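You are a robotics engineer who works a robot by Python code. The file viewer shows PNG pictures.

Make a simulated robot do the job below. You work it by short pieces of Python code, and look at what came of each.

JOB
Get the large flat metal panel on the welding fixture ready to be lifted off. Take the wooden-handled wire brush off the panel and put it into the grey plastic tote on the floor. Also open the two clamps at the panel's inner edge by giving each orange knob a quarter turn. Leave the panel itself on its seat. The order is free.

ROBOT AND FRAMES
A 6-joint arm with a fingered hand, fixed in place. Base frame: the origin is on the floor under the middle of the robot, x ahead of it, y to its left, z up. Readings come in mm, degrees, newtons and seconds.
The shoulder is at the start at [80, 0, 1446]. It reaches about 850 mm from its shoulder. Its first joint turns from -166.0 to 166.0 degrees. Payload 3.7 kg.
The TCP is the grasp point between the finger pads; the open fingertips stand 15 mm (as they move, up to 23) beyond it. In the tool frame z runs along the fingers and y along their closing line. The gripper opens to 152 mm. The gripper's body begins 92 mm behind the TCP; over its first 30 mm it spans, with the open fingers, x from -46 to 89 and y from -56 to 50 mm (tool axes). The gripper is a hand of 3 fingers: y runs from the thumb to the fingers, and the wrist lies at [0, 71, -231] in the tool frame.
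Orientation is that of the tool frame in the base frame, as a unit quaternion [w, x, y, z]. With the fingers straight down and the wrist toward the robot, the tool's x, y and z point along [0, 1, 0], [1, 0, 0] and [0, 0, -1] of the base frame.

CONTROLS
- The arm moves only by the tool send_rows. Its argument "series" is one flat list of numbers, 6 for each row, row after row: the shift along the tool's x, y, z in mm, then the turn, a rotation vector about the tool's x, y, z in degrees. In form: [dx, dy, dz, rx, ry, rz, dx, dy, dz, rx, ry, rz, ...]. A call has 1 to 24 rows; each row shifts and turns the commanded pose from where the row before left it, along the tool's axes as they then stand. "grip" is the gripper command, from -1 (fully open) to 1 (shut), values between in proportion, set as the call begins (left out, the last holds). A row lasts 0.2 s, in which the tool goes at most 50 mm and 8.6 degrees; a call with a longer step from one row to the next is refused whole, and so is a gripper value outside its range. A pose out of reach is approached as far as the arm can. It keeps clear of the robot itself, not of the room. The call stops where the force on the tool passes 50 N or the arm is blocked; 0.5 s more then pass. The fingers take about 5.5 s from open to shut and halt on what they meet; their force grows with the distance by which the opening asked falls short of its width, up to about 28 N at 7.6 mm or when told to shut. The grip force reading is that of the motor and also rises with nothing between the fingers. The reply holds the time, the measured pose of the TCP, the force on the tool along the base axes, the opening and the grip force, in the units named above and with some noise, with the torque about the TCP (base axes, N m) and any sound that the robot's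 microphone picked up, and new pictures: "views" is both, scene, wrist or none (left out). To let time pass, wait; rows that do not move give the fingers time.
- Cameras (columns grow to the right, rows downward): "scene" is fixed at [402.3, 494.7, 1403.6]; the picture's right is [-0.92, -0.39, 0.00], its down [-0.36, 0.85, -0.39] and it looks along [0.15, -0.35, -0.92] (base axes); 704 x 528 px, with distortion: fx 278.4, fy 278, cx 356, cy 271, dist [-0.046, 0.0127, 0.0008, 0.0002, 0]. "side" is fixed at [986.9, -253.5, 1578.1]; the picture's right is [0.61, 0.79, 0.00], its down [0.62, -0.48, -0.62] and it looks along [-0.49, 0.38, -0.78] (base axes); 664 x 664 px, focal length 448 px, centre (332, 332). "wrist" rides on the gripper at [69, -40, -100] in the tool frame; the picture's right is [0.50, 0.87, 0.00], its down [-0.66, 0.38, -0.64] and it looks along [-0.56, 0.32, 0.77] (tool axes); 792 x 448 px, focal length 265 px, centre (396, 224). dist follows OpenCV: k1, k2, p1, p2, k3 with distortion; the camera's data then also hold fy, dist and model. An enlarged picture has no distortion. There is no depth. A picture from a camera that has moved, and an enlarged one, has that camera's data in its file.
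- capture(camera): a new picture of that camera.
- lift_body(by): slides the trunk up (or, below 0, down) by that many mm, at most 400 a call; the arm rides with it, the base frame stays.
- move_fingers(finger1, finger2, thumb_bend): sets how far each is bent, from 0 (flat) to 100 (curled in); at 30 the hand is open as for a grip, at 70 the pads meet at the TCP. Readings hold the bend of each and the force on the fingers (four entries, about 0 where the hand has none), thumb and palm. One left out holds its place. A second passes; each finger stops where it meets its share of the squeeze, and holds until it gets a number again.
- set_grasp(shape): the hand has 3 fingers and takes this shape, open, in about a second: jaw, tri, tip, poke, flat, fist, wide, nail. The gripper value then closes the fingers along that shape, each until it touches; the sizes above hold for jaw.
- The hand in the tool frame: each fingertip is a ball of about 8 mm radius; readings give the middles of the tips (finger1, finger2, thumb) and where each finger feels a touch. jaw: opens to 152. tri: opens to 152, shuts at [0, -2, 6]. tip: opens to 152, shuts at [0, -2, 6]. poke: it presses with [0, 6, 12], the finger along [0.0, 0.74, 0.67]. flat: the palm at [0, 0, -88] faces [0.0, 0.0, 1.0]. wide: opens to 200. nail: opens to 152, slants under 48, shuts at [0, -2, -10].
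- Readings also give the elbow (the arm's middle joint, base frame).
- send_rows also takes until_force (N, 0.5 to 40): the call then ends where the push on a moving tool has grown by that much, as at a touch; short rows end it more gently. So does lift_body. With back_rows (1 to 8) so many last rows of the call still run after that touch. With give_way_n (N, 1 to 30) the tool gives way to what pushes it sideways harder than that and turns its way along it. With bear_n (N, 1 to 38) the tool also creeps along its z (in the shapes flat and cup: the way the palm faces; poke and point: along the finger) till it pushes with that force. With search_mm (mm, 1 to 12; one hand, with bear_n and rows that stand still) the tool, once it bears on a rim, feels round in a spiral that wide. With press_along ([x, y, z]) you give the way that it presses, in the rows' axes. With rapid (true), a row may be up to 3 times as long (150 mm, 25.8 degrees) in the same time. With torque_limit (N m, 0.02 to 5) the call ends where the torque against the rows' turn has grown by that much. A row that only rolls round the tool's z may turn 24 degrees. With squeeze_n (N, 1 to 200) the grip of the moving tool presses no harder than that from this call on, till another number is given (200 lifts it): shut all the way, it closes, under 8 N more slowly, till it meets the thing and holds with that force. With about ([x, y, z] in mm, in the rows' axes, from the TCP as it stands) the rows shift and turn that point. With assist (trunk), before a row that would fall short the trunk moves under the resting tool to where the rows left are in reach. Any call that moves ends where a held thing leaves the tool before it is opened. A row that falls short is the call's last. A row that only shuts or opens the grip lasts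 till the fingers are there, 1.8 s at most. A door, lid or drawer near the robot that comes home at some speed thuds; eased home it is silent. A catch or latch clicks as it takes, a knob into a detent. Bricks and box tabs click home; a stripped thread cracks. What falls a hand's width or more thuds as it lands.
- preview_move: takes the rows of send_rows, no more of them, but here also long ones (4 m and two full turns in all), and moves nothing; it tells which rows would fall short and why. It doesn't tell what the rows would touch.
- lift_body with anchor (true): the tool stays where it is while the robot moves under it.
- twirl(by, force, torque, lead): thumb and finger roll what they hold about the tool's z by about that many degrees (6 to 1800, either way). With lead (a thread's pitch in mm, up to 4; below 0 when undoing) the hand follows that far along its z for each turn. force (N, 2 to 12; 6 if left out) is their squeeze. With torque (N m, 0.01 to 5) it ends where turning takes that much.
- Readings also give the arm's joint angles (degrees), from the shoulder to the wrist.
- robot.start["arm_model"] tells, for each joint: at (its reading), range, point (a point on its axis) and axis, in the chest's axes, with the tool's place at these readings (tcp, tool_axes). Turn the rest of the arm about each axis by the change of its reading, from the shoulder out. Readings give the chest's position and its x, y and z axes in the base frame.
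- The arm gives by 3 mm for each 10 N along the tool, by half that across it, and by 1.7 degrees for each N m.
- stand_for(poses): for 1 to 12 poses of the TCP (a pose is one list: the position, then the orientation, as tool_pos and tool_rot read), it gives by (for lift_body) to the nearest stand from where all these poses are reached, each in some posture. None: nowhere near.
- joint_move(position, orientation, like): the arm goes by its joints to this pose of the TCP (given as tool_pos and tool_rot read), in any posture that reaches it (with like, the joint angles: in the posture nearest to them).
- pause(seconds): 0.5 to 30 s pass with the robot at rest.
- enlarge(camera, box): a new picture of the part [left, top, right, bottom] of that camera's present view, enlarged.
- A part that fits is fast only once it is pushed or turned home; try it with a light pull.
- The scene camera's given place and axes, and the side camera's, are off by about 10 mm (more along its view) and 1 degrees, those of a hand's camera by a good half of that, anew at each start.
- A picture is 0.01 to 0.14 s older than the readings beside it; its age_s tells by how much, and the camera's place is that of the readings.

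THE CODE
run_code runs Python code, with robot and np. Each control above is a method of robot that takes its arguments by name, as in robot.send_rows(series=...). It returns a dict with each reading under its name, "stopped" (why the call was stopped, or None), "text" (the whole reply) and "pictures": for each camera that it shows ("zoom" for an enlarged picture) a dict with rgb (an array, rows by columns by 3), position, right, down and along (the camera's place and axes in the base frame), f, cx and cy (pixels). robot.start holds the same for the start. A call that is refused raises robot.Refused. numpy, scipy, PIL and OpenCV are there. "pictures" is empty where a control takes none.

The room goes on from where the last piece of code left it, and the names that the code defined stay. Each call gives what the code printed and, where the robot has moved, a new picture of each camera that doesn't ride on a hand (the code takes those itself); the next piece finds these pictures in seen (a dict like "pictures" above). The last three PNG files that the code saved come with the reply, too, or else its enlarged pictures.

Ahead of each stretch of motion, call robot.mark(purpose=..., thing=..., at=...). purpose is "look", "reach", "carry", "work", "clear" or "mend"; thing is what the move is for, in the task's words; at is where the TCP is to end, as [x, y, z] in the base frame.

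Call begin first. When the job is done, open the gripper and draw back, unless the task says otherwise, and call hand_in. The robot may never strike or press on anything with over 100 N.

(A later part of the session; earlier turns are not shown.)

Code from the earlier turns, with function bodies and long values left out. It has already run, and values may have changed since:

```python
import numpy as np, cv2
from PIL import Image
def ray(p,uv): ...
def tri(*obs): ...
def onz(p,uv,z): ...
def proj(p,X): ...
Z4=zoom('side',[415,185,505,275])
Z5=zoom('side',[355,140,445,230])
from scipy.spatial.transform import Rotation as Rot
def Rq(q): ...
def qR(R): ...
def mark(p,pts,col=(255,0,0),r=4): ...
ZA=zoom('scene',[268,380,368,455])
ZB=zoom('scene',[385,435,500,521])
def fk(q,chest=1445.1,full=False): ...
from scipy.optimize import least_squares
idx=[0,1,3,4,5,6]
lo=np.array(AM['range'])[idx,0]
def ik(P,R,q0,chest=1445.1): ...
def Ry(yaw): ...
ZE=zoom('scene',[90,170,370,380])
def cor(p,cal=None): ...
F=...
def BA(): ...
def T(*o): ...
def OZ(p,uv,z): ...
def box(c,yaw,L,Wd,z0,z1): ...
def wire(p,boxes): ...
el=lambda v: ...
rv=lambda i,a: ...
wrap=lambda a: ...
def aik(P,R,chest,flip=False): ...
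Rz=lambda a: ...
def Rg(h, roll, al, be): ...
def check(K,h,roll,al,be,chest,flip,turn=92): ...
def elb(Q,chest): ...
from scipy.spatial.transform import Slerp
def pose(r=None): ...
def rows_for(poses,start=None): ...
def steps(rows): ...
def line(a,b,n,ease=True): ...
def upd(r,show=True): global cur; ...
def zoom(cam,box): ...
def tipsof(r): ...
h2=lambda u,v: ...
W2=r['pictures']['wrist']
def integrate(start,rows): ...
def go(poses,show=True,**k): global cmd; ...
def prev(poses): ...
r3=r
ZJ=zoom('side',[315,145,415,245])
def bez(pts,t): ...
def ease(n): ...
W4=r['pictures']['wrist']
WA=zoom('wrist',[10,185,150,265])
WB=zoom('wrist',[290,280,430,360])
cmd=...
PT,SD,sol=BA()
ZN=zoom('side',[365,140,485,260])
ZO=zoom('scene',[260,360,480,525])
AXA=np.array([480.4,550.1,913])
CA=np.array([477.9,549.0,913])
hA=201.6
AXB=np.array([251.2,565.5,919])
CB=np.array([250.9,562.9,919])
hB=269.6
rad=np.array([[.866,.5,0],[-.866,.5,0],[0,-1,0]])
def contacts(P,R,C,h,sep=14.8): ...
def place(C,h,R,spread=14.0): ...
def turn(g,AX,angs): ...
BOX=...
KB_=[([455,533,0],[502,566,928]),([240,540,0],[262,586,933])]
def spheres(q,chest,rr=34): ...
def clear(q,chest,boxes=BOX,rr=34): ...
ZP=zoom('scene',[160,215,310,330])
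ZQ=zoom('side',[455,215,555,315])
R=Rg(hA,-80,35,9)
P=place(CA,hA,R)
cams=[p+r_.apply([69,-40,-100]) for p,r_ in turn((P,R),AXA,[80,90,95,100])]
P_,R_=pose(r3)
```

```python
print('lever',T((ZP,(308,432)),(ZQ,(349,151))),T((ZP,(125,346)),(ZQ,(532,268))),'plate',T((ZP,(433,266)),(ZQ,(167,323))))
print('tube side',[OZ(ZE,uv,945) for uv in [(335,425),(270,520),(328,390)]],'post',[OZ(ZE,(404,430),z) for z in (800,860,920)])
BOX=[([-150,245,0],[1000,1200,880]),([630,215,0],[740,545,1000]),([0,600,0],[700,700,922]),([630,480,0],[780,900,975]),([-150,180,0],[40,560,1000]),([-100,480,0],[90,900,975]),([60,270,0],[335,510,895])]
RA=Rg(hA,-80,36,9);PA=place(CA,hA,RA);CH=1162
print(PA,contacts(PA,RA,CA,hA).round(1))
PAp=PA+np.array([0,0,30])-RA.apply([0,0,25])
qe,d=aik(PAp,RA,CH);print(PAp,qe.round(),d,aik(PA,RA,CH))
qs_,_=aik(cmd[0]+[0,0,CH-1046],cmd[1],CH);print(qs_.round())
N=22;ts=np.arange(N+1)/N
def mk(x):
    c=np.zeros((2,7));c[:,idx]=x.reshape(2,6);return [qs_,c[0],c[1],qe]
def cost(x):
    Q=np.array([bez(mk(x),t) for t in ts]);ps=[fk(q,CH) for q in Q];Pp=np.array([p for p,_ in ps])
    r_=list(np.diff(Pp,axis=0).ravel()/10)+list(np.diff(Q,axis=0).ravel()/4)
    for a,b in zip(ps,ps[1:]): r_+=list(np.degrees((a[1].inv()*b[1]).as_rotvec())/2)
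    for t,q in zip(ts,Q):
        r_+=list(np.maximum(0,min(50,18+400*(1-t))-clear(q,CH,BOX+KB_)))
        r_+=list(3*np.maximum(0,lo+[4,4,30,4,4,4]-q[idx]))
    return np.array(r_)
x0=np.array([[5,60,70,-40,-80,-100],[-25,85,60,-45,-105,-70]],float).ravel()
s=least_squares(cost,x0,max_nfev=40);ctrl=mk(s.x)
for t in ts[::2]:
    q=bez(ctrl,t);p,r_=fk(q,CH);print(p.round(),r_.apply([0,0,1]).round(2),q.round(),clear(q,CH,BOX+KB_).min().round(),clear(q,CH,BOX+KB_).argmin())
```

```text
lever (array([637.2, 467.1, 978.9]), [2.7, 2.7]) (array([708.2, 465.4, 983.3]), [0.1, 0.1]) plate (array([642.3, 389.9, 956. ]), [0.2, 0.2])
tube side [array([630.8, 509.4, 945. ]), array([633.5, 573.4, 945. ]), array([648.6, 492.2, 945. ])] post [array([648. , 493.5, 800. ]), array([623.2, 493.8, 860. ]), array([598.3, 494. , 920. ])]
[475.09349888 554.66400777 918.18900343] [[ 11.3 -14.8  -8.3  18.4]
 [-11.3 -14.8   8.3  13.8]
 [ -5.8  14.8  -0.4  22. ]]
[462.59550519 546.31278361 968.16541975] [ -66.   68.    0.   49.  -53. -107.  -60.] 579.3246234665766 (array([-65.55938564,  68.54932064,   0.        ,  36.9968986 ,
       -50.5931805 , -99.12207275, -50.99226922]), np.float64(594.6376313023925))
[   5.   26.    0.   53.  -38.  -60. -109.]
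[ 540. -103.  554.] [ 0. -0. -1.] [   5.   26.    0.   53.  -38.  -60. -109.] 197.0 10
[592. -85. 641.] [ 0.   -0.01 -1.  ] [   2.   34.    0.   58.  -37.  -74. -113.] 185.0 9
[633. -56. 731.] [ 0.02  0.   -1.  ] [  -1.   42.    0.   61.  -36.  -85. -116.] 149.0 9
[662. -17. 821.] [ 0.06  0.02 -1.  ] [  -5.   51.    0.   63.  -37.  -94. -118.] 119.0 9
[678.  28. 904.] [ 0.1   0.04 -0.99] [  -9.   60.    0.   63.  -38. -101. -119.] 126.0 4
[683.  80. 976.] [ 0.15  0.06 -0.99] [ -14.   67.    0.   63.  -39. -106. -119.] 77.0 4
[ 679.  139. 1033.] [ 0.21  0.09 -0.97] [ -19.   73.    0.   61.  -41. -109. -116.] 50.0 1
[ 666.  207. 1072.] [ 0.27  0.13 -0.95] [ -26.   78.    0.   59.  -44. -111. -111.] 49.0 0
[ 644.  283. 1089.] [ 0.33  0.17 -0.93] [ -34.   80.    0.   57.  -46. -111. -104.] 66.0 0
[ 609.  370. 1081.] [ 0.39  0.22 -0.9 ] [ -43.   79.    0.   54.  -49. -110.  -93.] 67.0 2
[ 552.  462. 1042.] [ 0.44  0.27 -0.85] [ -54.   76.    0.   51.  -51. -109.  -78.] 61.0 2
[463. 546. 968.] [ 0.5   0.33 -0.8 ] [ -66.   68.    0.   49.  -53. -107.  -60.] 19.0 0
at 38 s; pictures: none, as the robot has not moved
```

```python
def resample(ps,n,e=False):
    c=np.r_[0,np.cumsum([max(np.linalg.norm(b[0]-a[0])/50,np.degrees((a[1].inv()*b[1]).magnitude())/8.6) for a,b in zip(ps,ps[1:])])]
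    u=(ease(n) if e else np.arange(1,n+1)/n)*c[-1];u[-1]=c[-1];Pp=np.array([p for p,_ in ps]);sl=Slerp(c,Rot.concatenate([r for _,r in ps]))
    print('rows needed',c[-1].round(1))
    return [(np.array([np.interp(x,c,Pp[:,k]) for k in range(3)]),sl(x)) for x in u]
fine=[fk(bez(ctrl,t),CH) for t in np.linspace(0,1,200)]
toA=resample(fine,24);toA[-1]=(PAp,RA)
sp=steps(rows_for(toA,(cmd[0]+[0,0,116],cmd[1])));print(sp)
if sp[1]<=50 and sp[2]<=8.6:
    robot.mark(purpose='reach',thing='orange knob of the far clamp',at=PA.round(1).tolist())
    r=upd(robot.lift_body(by=116),False);cmd=(cmd[0]+[0,0,116],cmd[1]);print(r['tool_pos'],r['chest position'])
    if prev(toA):
        r=go(toA,grip=0.3,views='wrist');r7=r
        W7=r['pictures']['wrist'];W7['cam']='wrist';tips7=tipsof(r)
        mark(cor(W7),tips7+[PT[n] for n in PT if n[0] in 'kA' or n in('xm','br2')],r=2).resize((1584,896),Image.LANCZOS).save('a.png')
        ZR=zoom('side',[400,130,520,250]);mark(cor(ZR),tips7).save('b.png')
        ZS=zoom('scene',[255,345,415,465]);mark(cor(ZS),tips7).save('c.png')
```

```text
rows needed 21.8
(24, np.float64(45.5), np.float64(2.5))
[542.6, -102.2, 553.3] [-0.2, 0.2, 1162.1]
(24, np.float64(45.5), np.float64(2.5)) every row is in reach
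fingertips at the last pose, as now bent (base frame): [[427.0, 554.0, 941.0], [484.0, 584.0, 989.0], [490.0, 509.0, 961.0]]
t: 45.2
tool_pos: [464.3, 544.5, 969.9]
tool_rot: [0.3, -0.235, 0.918, 0.106]
wrist_force: [0.6, -1.0, -0.5]
moment: [0.02, -0.03, 0.01]
width: 53.6
gripper_force: 0.1
shape: jaw
bend: [56.0, 56.0, 56.0]
finger forces: [0.0, 0.1, 0.1, 0.1, 0.1, 0.0]
fingertips: [[30.0, 16.6, 6.3], [-29.8, 16.5, 6.4], [-0.2, -35.2, 5.8]]
joint angles: [-66.2, 68.1, 0.0, 49.4, -53.0, -106.8, -60.2]
elbow: [211.6, 301.8, 1066.7]
joints allow a turn about the tool's z of: [40.0, -100.0]
trunk travel left (down, up): [-523.0, 317.0]
chest position: [0.2, -0.1, 1162.1]
chest axes: [[1.0, 0.0, -0.0005], [0.0, 1.0, 0.0003], [0.0005, -0.0003, 1.0]]
at 45 s; pictures: scene, side, a.png, b.png, c.png
```

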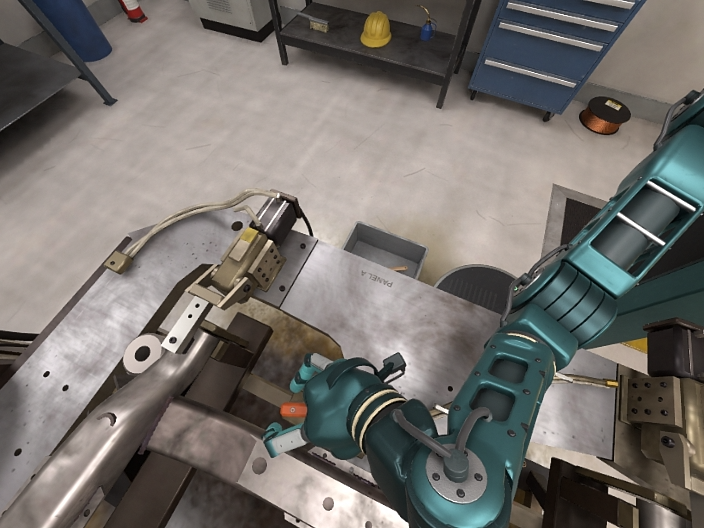

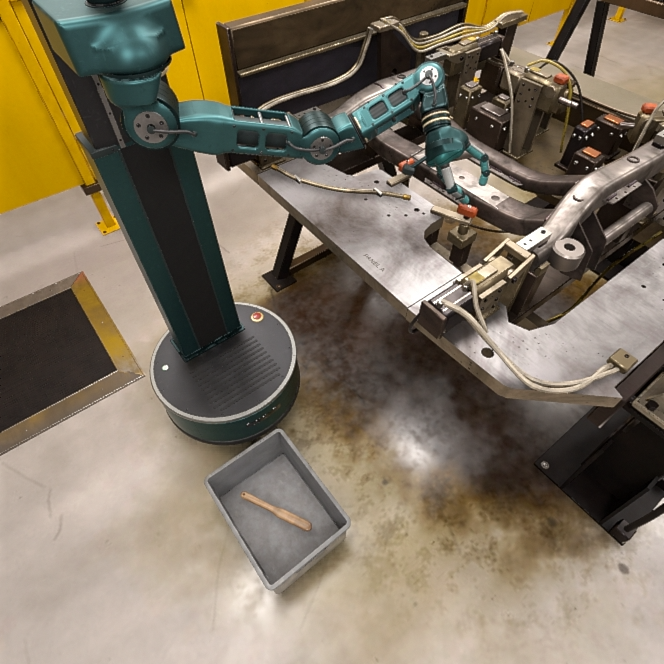

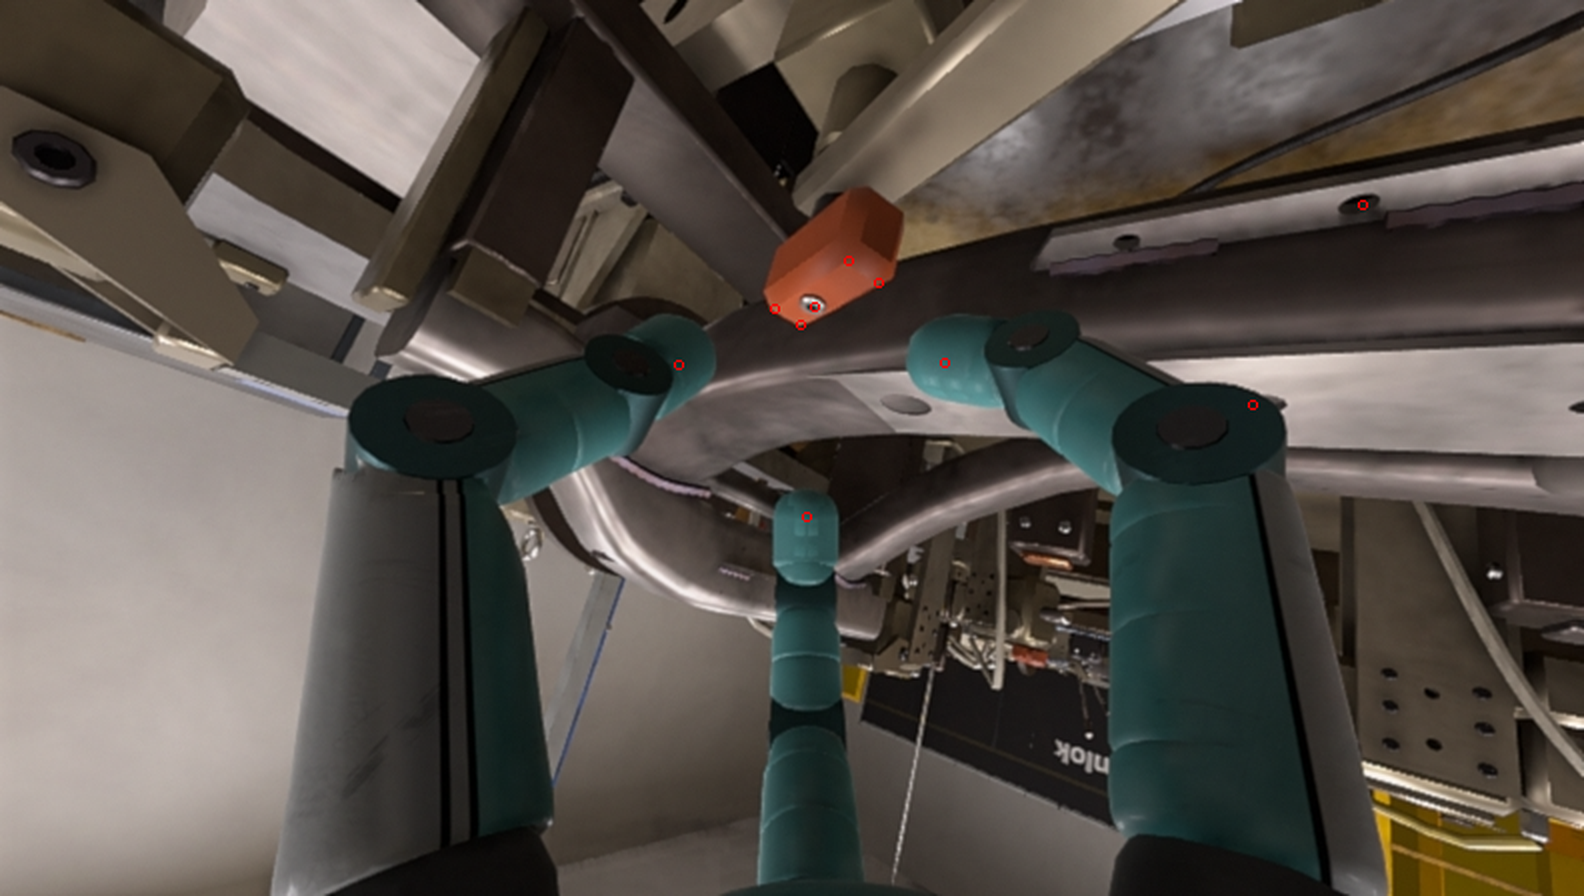

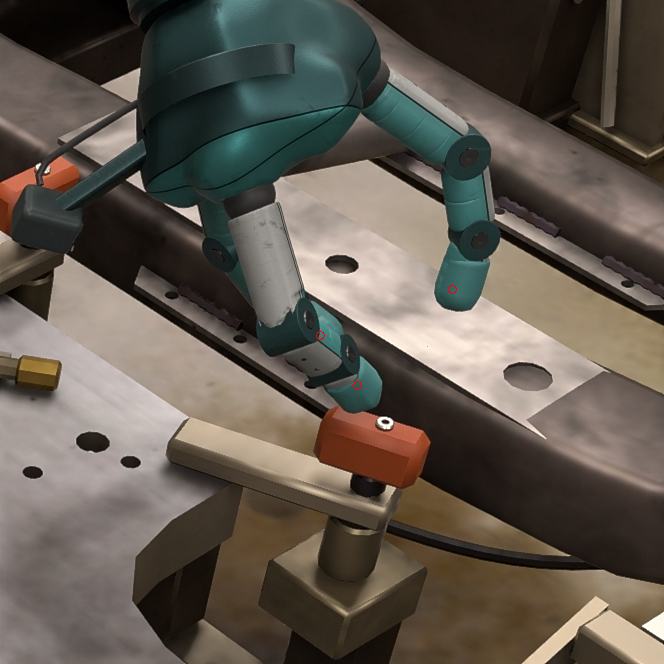

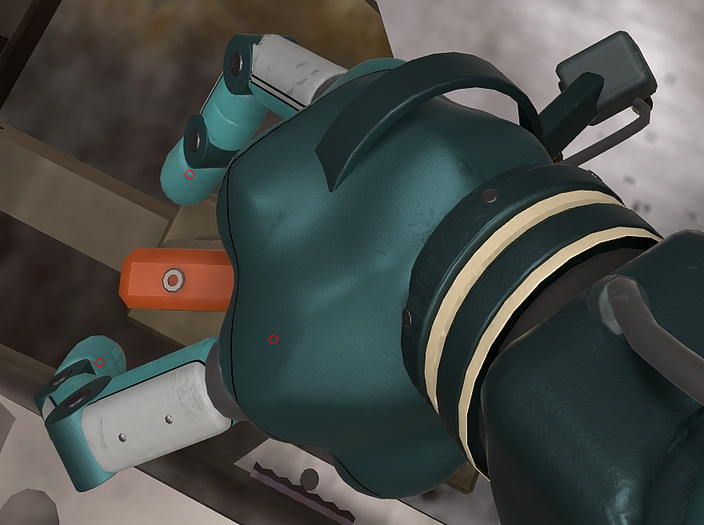

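```python
off=np.array([-1.3,0.8,-0.8])
r=go(line(cmd,(PA+off,RA),8),grip=0.37,until_force=6,views='wrist');r8=r
print(contacts(*pose(r),CA,hA).round(1))
W8=r['pictures']['wrist'];W8['cam']='wrist';tips8=tipsof(r)
mark(cor(W8),tips8+[PT[n] for n in PT if n[0] in 'kA'],r=2).resize((1584,896),Image.LANCZOS).save('a.png')
ZR=zoom('side',[415,160,505,250]);mark(cor(ZR),tips8).save('b.png')
prev(turn(cmd,AXA+off,np.arange(5,101,5)))
```

```text
t: 47.7
tool_pos: [476.1, 556.6, 918.1]
tool_rot: [0.299, -0.236, 0.919, 0.105]
wrist_force: [-1.1, -0.1, 0.3]
moment: [0.03, 0.0, -0.02]
width: 45.8
gripper_force: 0.0
shape: jaw
bend: [57.0, 57.0, 58.0]
finger forces: [0.1, 0.0, 0.0, 0.0, 0.0, 0.0]
fingertips: [[28.5, 16.6, 5.8], [-28.1, 15.8, 5.9], [-0.3, -32.2, 7.4]]
joint angles: [-65.6, 69.2, 0.0, 35.2, -50.5, -98.3, -50.2]
elbow: [215.1, 302.9, 1073.1]
joints allow a turn about the tool's z of: [20.0, -110.0]
trunk travel left (down, up): [-523.0, 317.0]
chest position: [-0.3, 0.5, 1162.1]
chest axes: [[1.0, 0.0, -0.0001], [0.0, 1.0, -0.0003], [0.0001, 0.0003, 1.0]]
[[  7.1 -14.8  -6.7  15.1]
 [-11.3 -14.8   6.8  11.3]
 [ -7.7  14.8  -0.5  23.5]]
(20, np.float64(0.6), np.float64(5.0)) every row is in reach
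fingertips at the last pose, as now bent (base frame): [[476.0, 522.0, 897.0], [448.0, 558.0, 930.0], [498.0, 571.0, 910.0]]
at 48 s; pictures: scene, side, a.png, b.png
```

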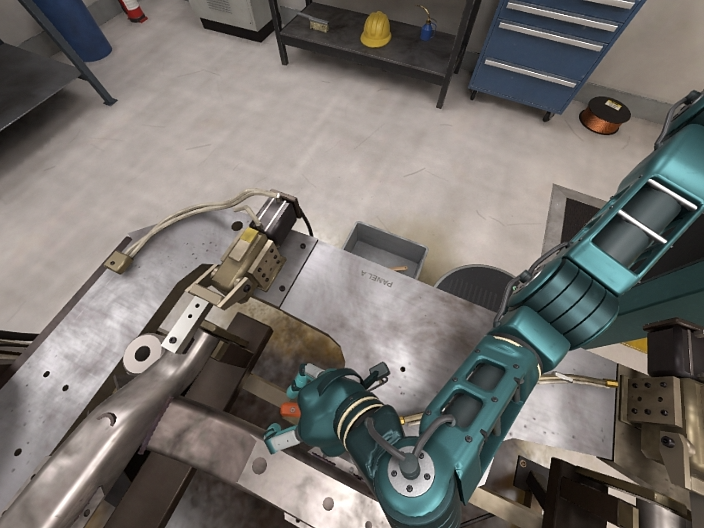

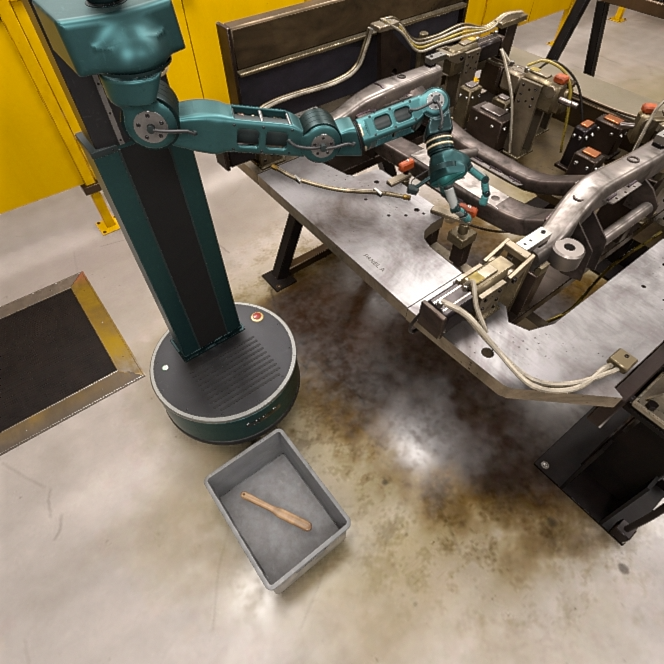

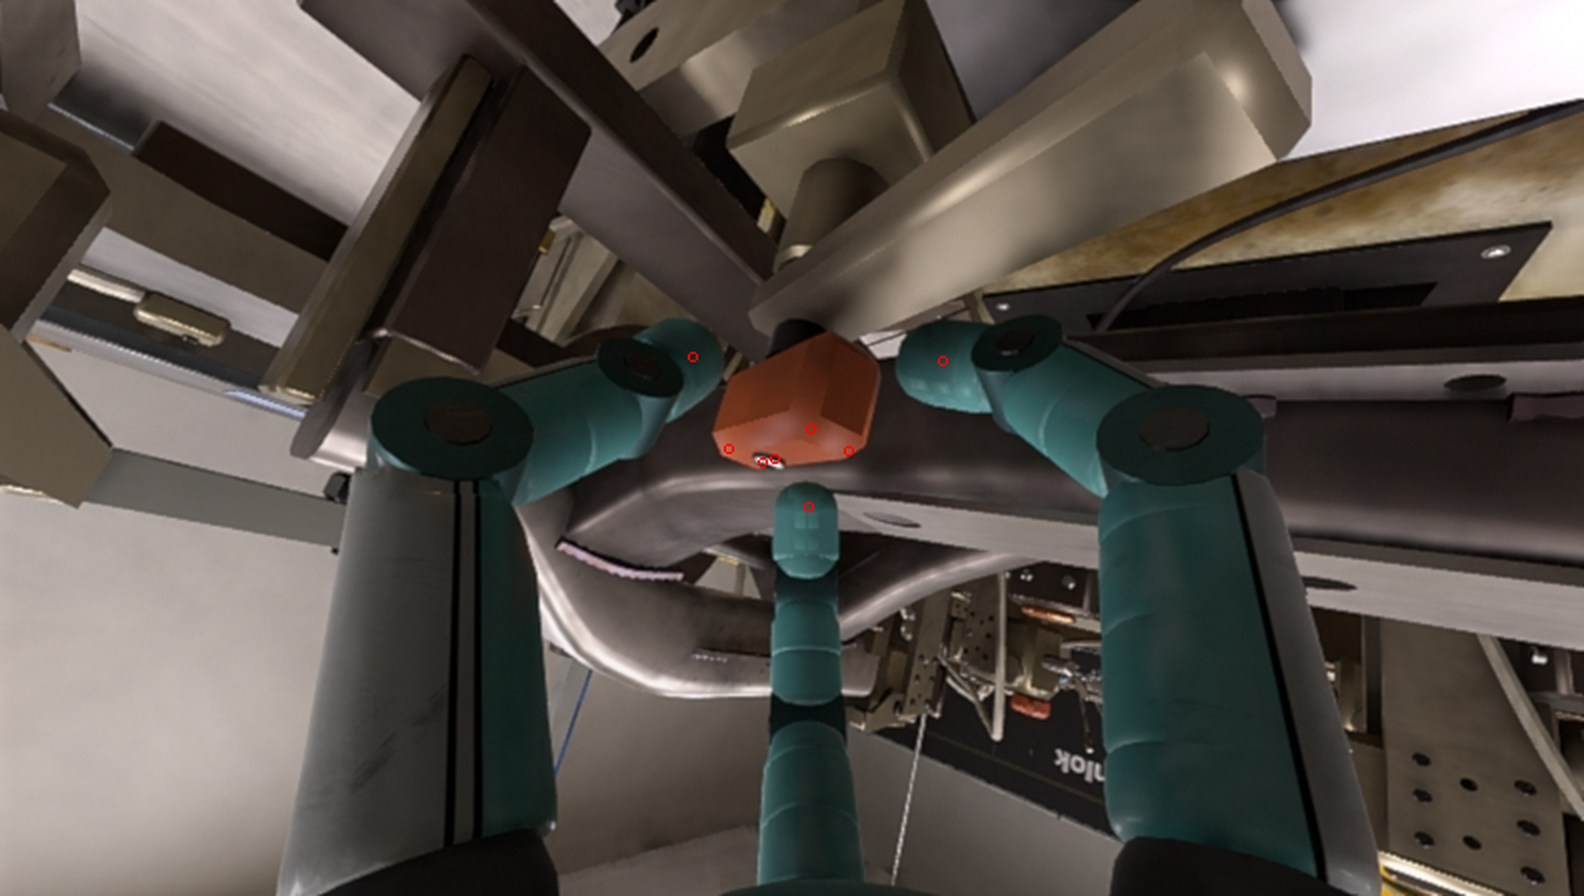

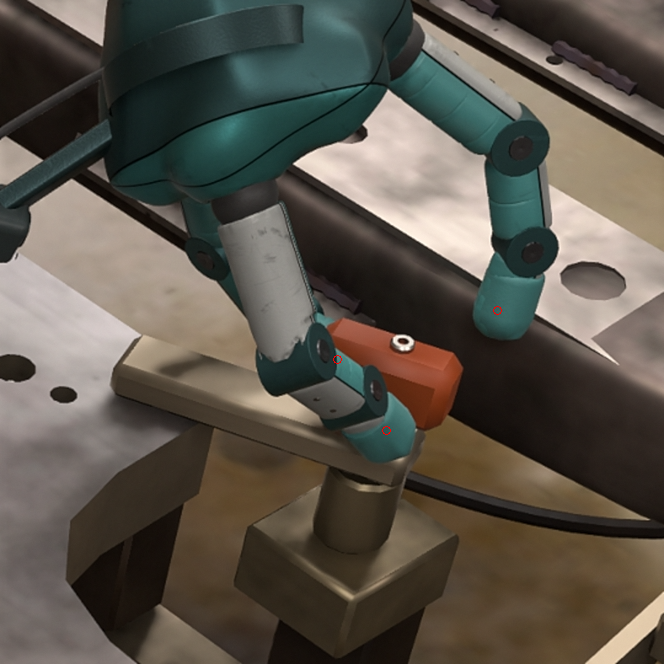

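```python
g=(cmd[0]+[-0.6,-2.3,0],RA)
r=go([g]*11,grip=1,squeeze_n=20,views='wrist');r9=r
def rel(r,C,h): return Rz(h).inv().apply(np.array(tipsof(r))-C).round(1)
print(rel(r,CA,hA))
W9=r['pictures']['wrist'];W9['cam']='wrist';tips9=tipsof(r)
mark(cor(W9),tips9+[PT[n] for n in PT if n[0] in 'kA'],r=2).resize((1584,896),Image.LANCZOS).save('a.png')
ZR=zoom('side',[415,160,505,250]);mark(cor(ZR),tips9).save('b.png')
```

```text
t: 50.4
tool_pos: [473.1, 557.0, 917.6]
tool_rot: [0.299, -0.235, 0.919, 0.105]
wrist_force: [0.0, 4.3, 1.6]
mean force: [-0.18, 2.02, 0.13]
moment: [-0.05, -0.02, -0.15]
width: 25.5
gripper_force: 20.0
shape: jaw
bend: [68.0, 70.0, 61.0]
finger forces: [13.4, 14.4, 0.0, 0.0, 23.4, 0.0]
fingertips: [[11.4, 6.7, 3.2], [-9.2, 5.2, 4.4], [-0.8, -24.6, 5.6]]
touch: [[12.4, 2.0, 1.9], [-8.3, 0.0, 4.0], [1.0, -18.7, 7.3]]
joint angles: [-65.7, 68.7, 0.0, 36.6, -50.7, -99.0, -50.7]
elbow: [214.5, 300.9, 1072.6]
joints allow a turn about the tool's z of: [20.0, -110.0]
trunk travel left (down, up): [-523.0, 317.0]
chest position: [-0.2, 1.2, 1160.7]
chest axes: [[1.0, 0.0001, -0.0001], [-0.0001, 1.0, -0.0012], [0.0001, 0.0012, 1.0]]
[[  9.7 -15.3  -4.4]
 [ -7.7 -15.7   6.9]
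 [ -5.9  14.3  -0.7]]
at 50 s; pictures: scene, side, a.png, b.png
```

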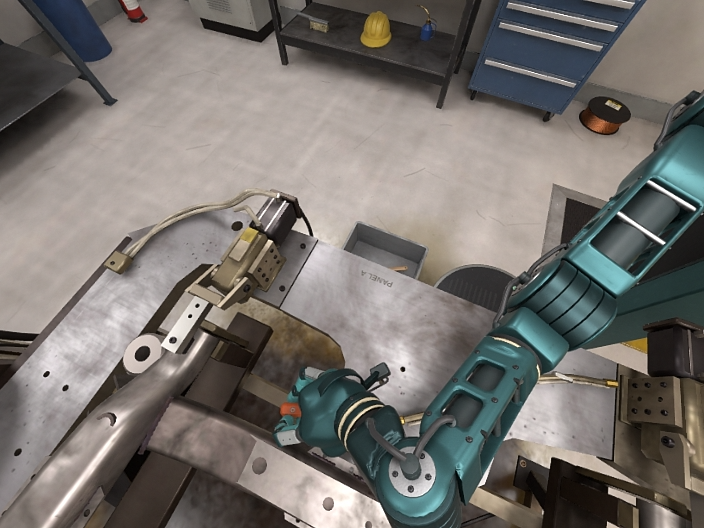

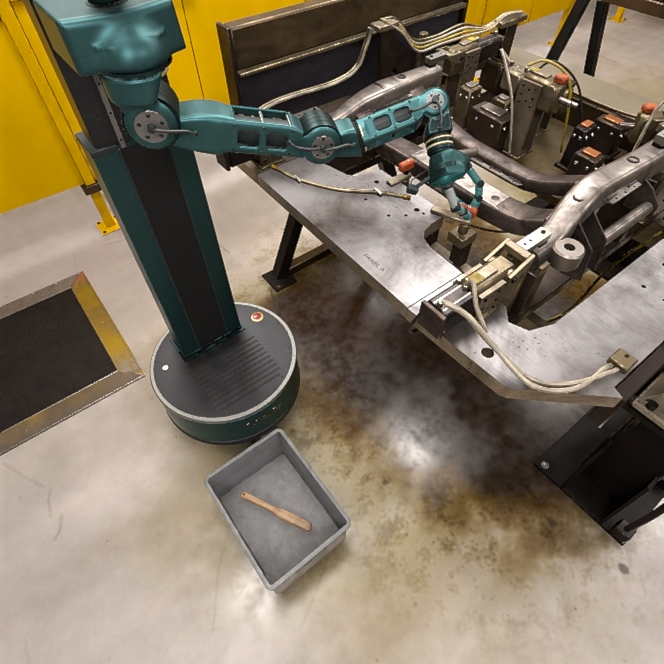

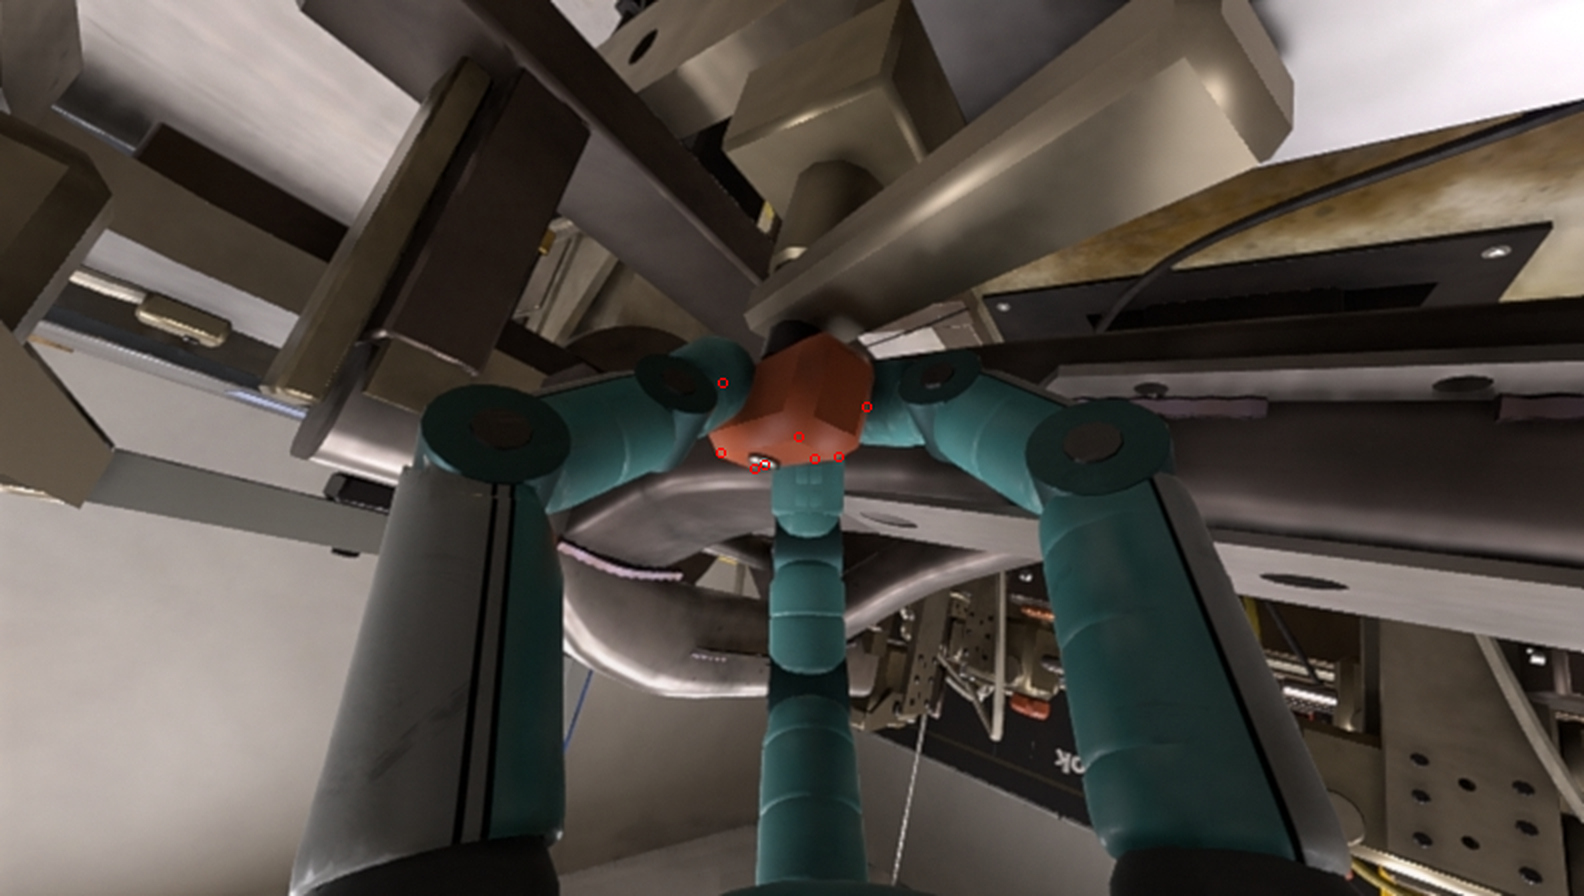

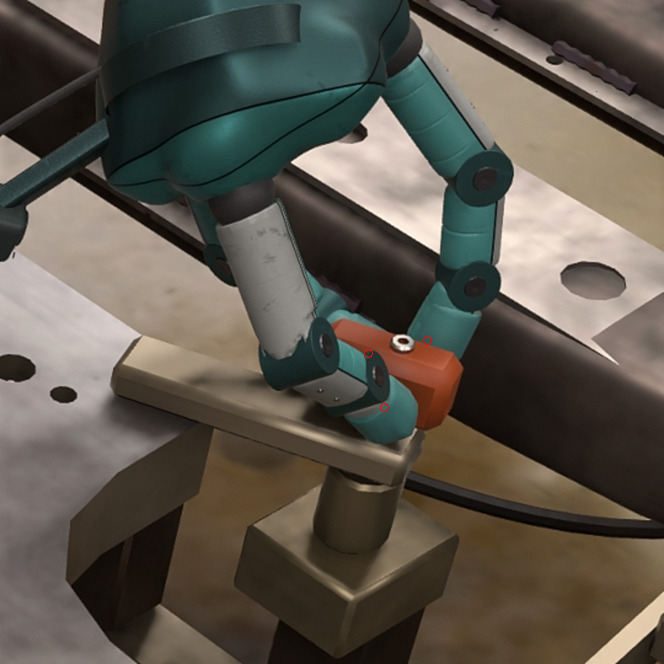

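```python
gA=(np.array([474.2,556.3,917.8]),RA);off=np.array([-1.3,-1.0,-0.4])
tA=lambda angs:[(p+off,r_) for p,r_ in turn(gA,AXA,angs)]
robot.mark(purpose='work',thing='orange knob of the far clamp',at=tA([90])[0][0].round(1).tolist())
r=go(tA([2,5,9,13,17,21,25]),torque_limit=0.8,views='wrist')
Image.fromarray(r['pictures']['wrist']['rgb']).resize((1584,896),Image.LANCZOS).save('a.png')
ZR=zoom('side',[415,160,505,250]);mark(cor(ZR),tipsof(r)).save('b.png')
```

```text
t: 52.3
tool_pos: [471.3, 553.6, 916.2]
tool_rot: [0.269, -0.428, 0.847, 0.165]
wrist_force: [-0.9, 1.3, 0.8]
moment: [-0.05, -0.02, -0.18]
width: 25.4
gripper_force: 19.7
shape: jaw
bend: [68.0, 70.0, 61.0]
finger forces: [13.3, 14.0, 0.0, 0.0, 25.6, 0.1]
fingertips: [[11.4, 6.7, 3.2], [-9.2, 5.2, 4.4], [-0.8, -24.6, 5.6]]
touch: [[13.1, 1.9, 3.3], [-8.9, -0.1, 3.5], [0.1, -18.6, 6.5]]
joint angles: [-61.2, 56.0, 0.0, 65.2, -41.4, -90.3, -80.9]
elbow: [226.3, 265.8, 997.5]
joints allow a turn about the tool's z of: [260.0, -80.0]
trunk travel left (down, up): [-523.0, 317.0]
chest position: [0.1, -0.1, 1161.5]
chest axes: [[1.0, 0.0002, 0.0002], [-0.0002, 1.0, -0.0003], [-0.0002, 0.0003, 1.0]]
at 52 s; pictures: scene, side, a.png, b.png
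```

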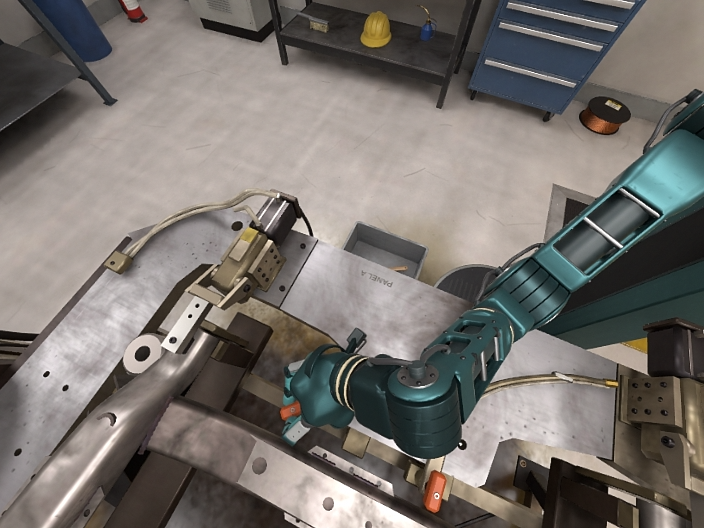

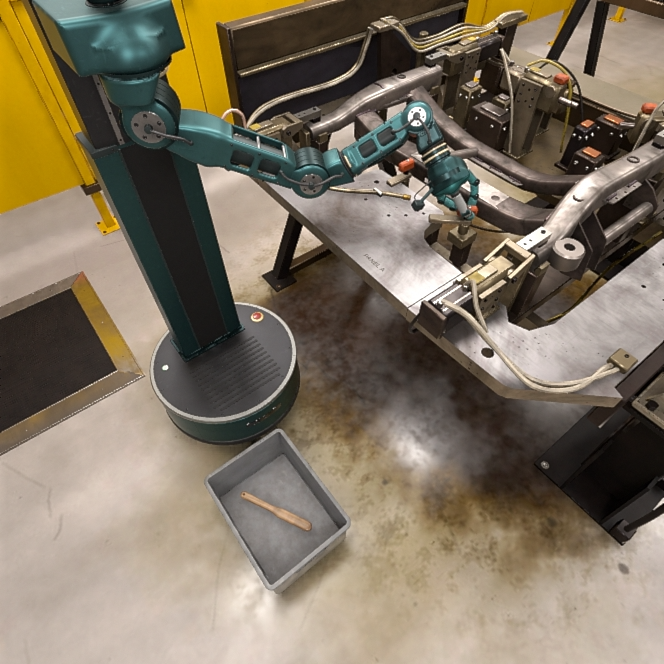

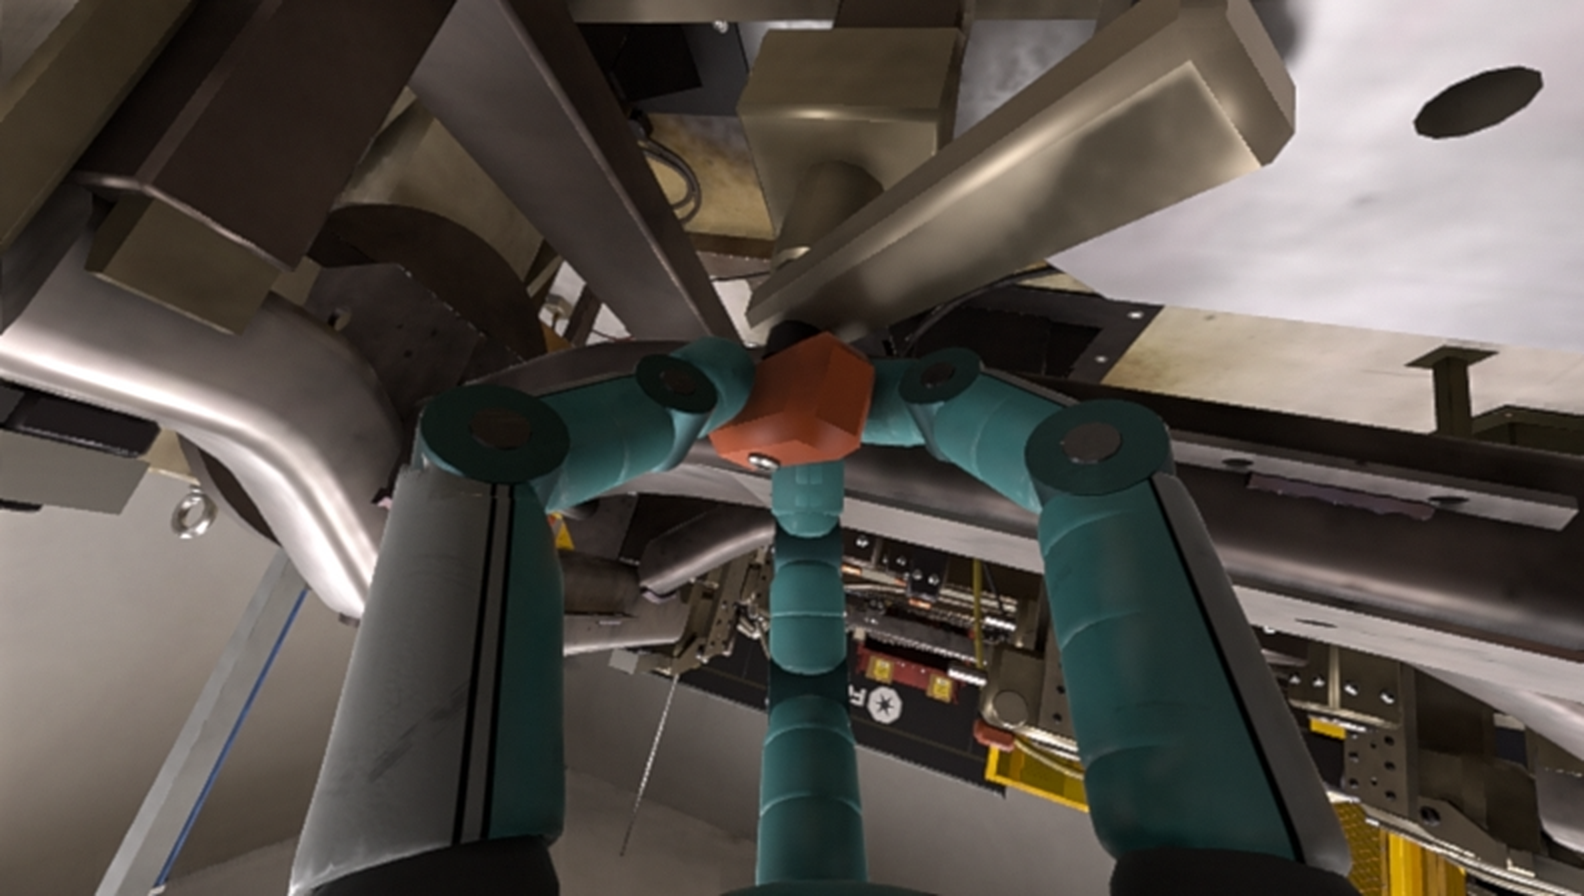

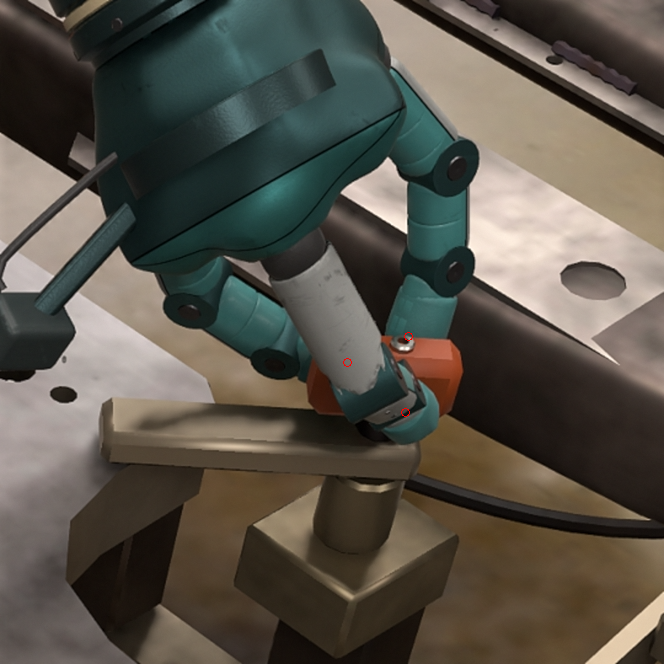

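```python
r=go(tA([29,34,40,46,52,58,64,70,75,80,84,87,89.5,91]),torque_limit=0.6,views='wrist')
print('hand turned',np.degrees((pose(r)[1]*RA.inv()).as_rotvec()))
Image.fromarray(r['pictures']['wrist']['rgb']).resize((1584,896),Image.LANCZOS).save('a.png')
ZR=zoom('side',[415,160,535,280]);mark(cor(ZR),tipsof(r)).save('b.png')
```

```text
t: 55.6
tool_pos: [473.0, 544.9, 918.0]
tool_rot: [-0.135, 0.82, -0.477, -0.287]
wrist_force: [-1.7, 1.0, 0.4]
moment: [0.01, -0.02, -0.2]
width: 25.9
gripper_force: 19.5
shape: jaw
bend: [68.0, 70.0, 61.0]
finger forces: [15.4, 13.6, 0.0, 0.0, 26.5, 0.0]
fingertips: [[12.6, 6.9, 2.7], [-9.2, 5.2, 4.4], [-0.8, -24.6, 5.6]]
touch: [[12.9, 1.9, 3.0], [-8.4, 0.4, 2.8], [0.5, -20.0, 6.2]]
joint angles: [-43.8, 61.7, 0.0, 52.4, 19.4, -68.0, -151.8]
elbow: [308.5, 215.8, 1032.0]
joints allow a turn about the tool's z of: [50.0, -10.0]
trunk travel left (down, up): [-523.0, 317.0]
chest position: [-0.3, -0.2, 1161.5]
chest axes: [[1.0, 0.0, 0.0006], [0.0, 1.0, -0.0001], [-0.0006, 0.0001, 1.0]]
heard: click
hand turned [ 3.81253360e-03 -5.88971244e-02  9.09387488e+01]
at 56 s; pictures: scene, side, a.png, b.png
```

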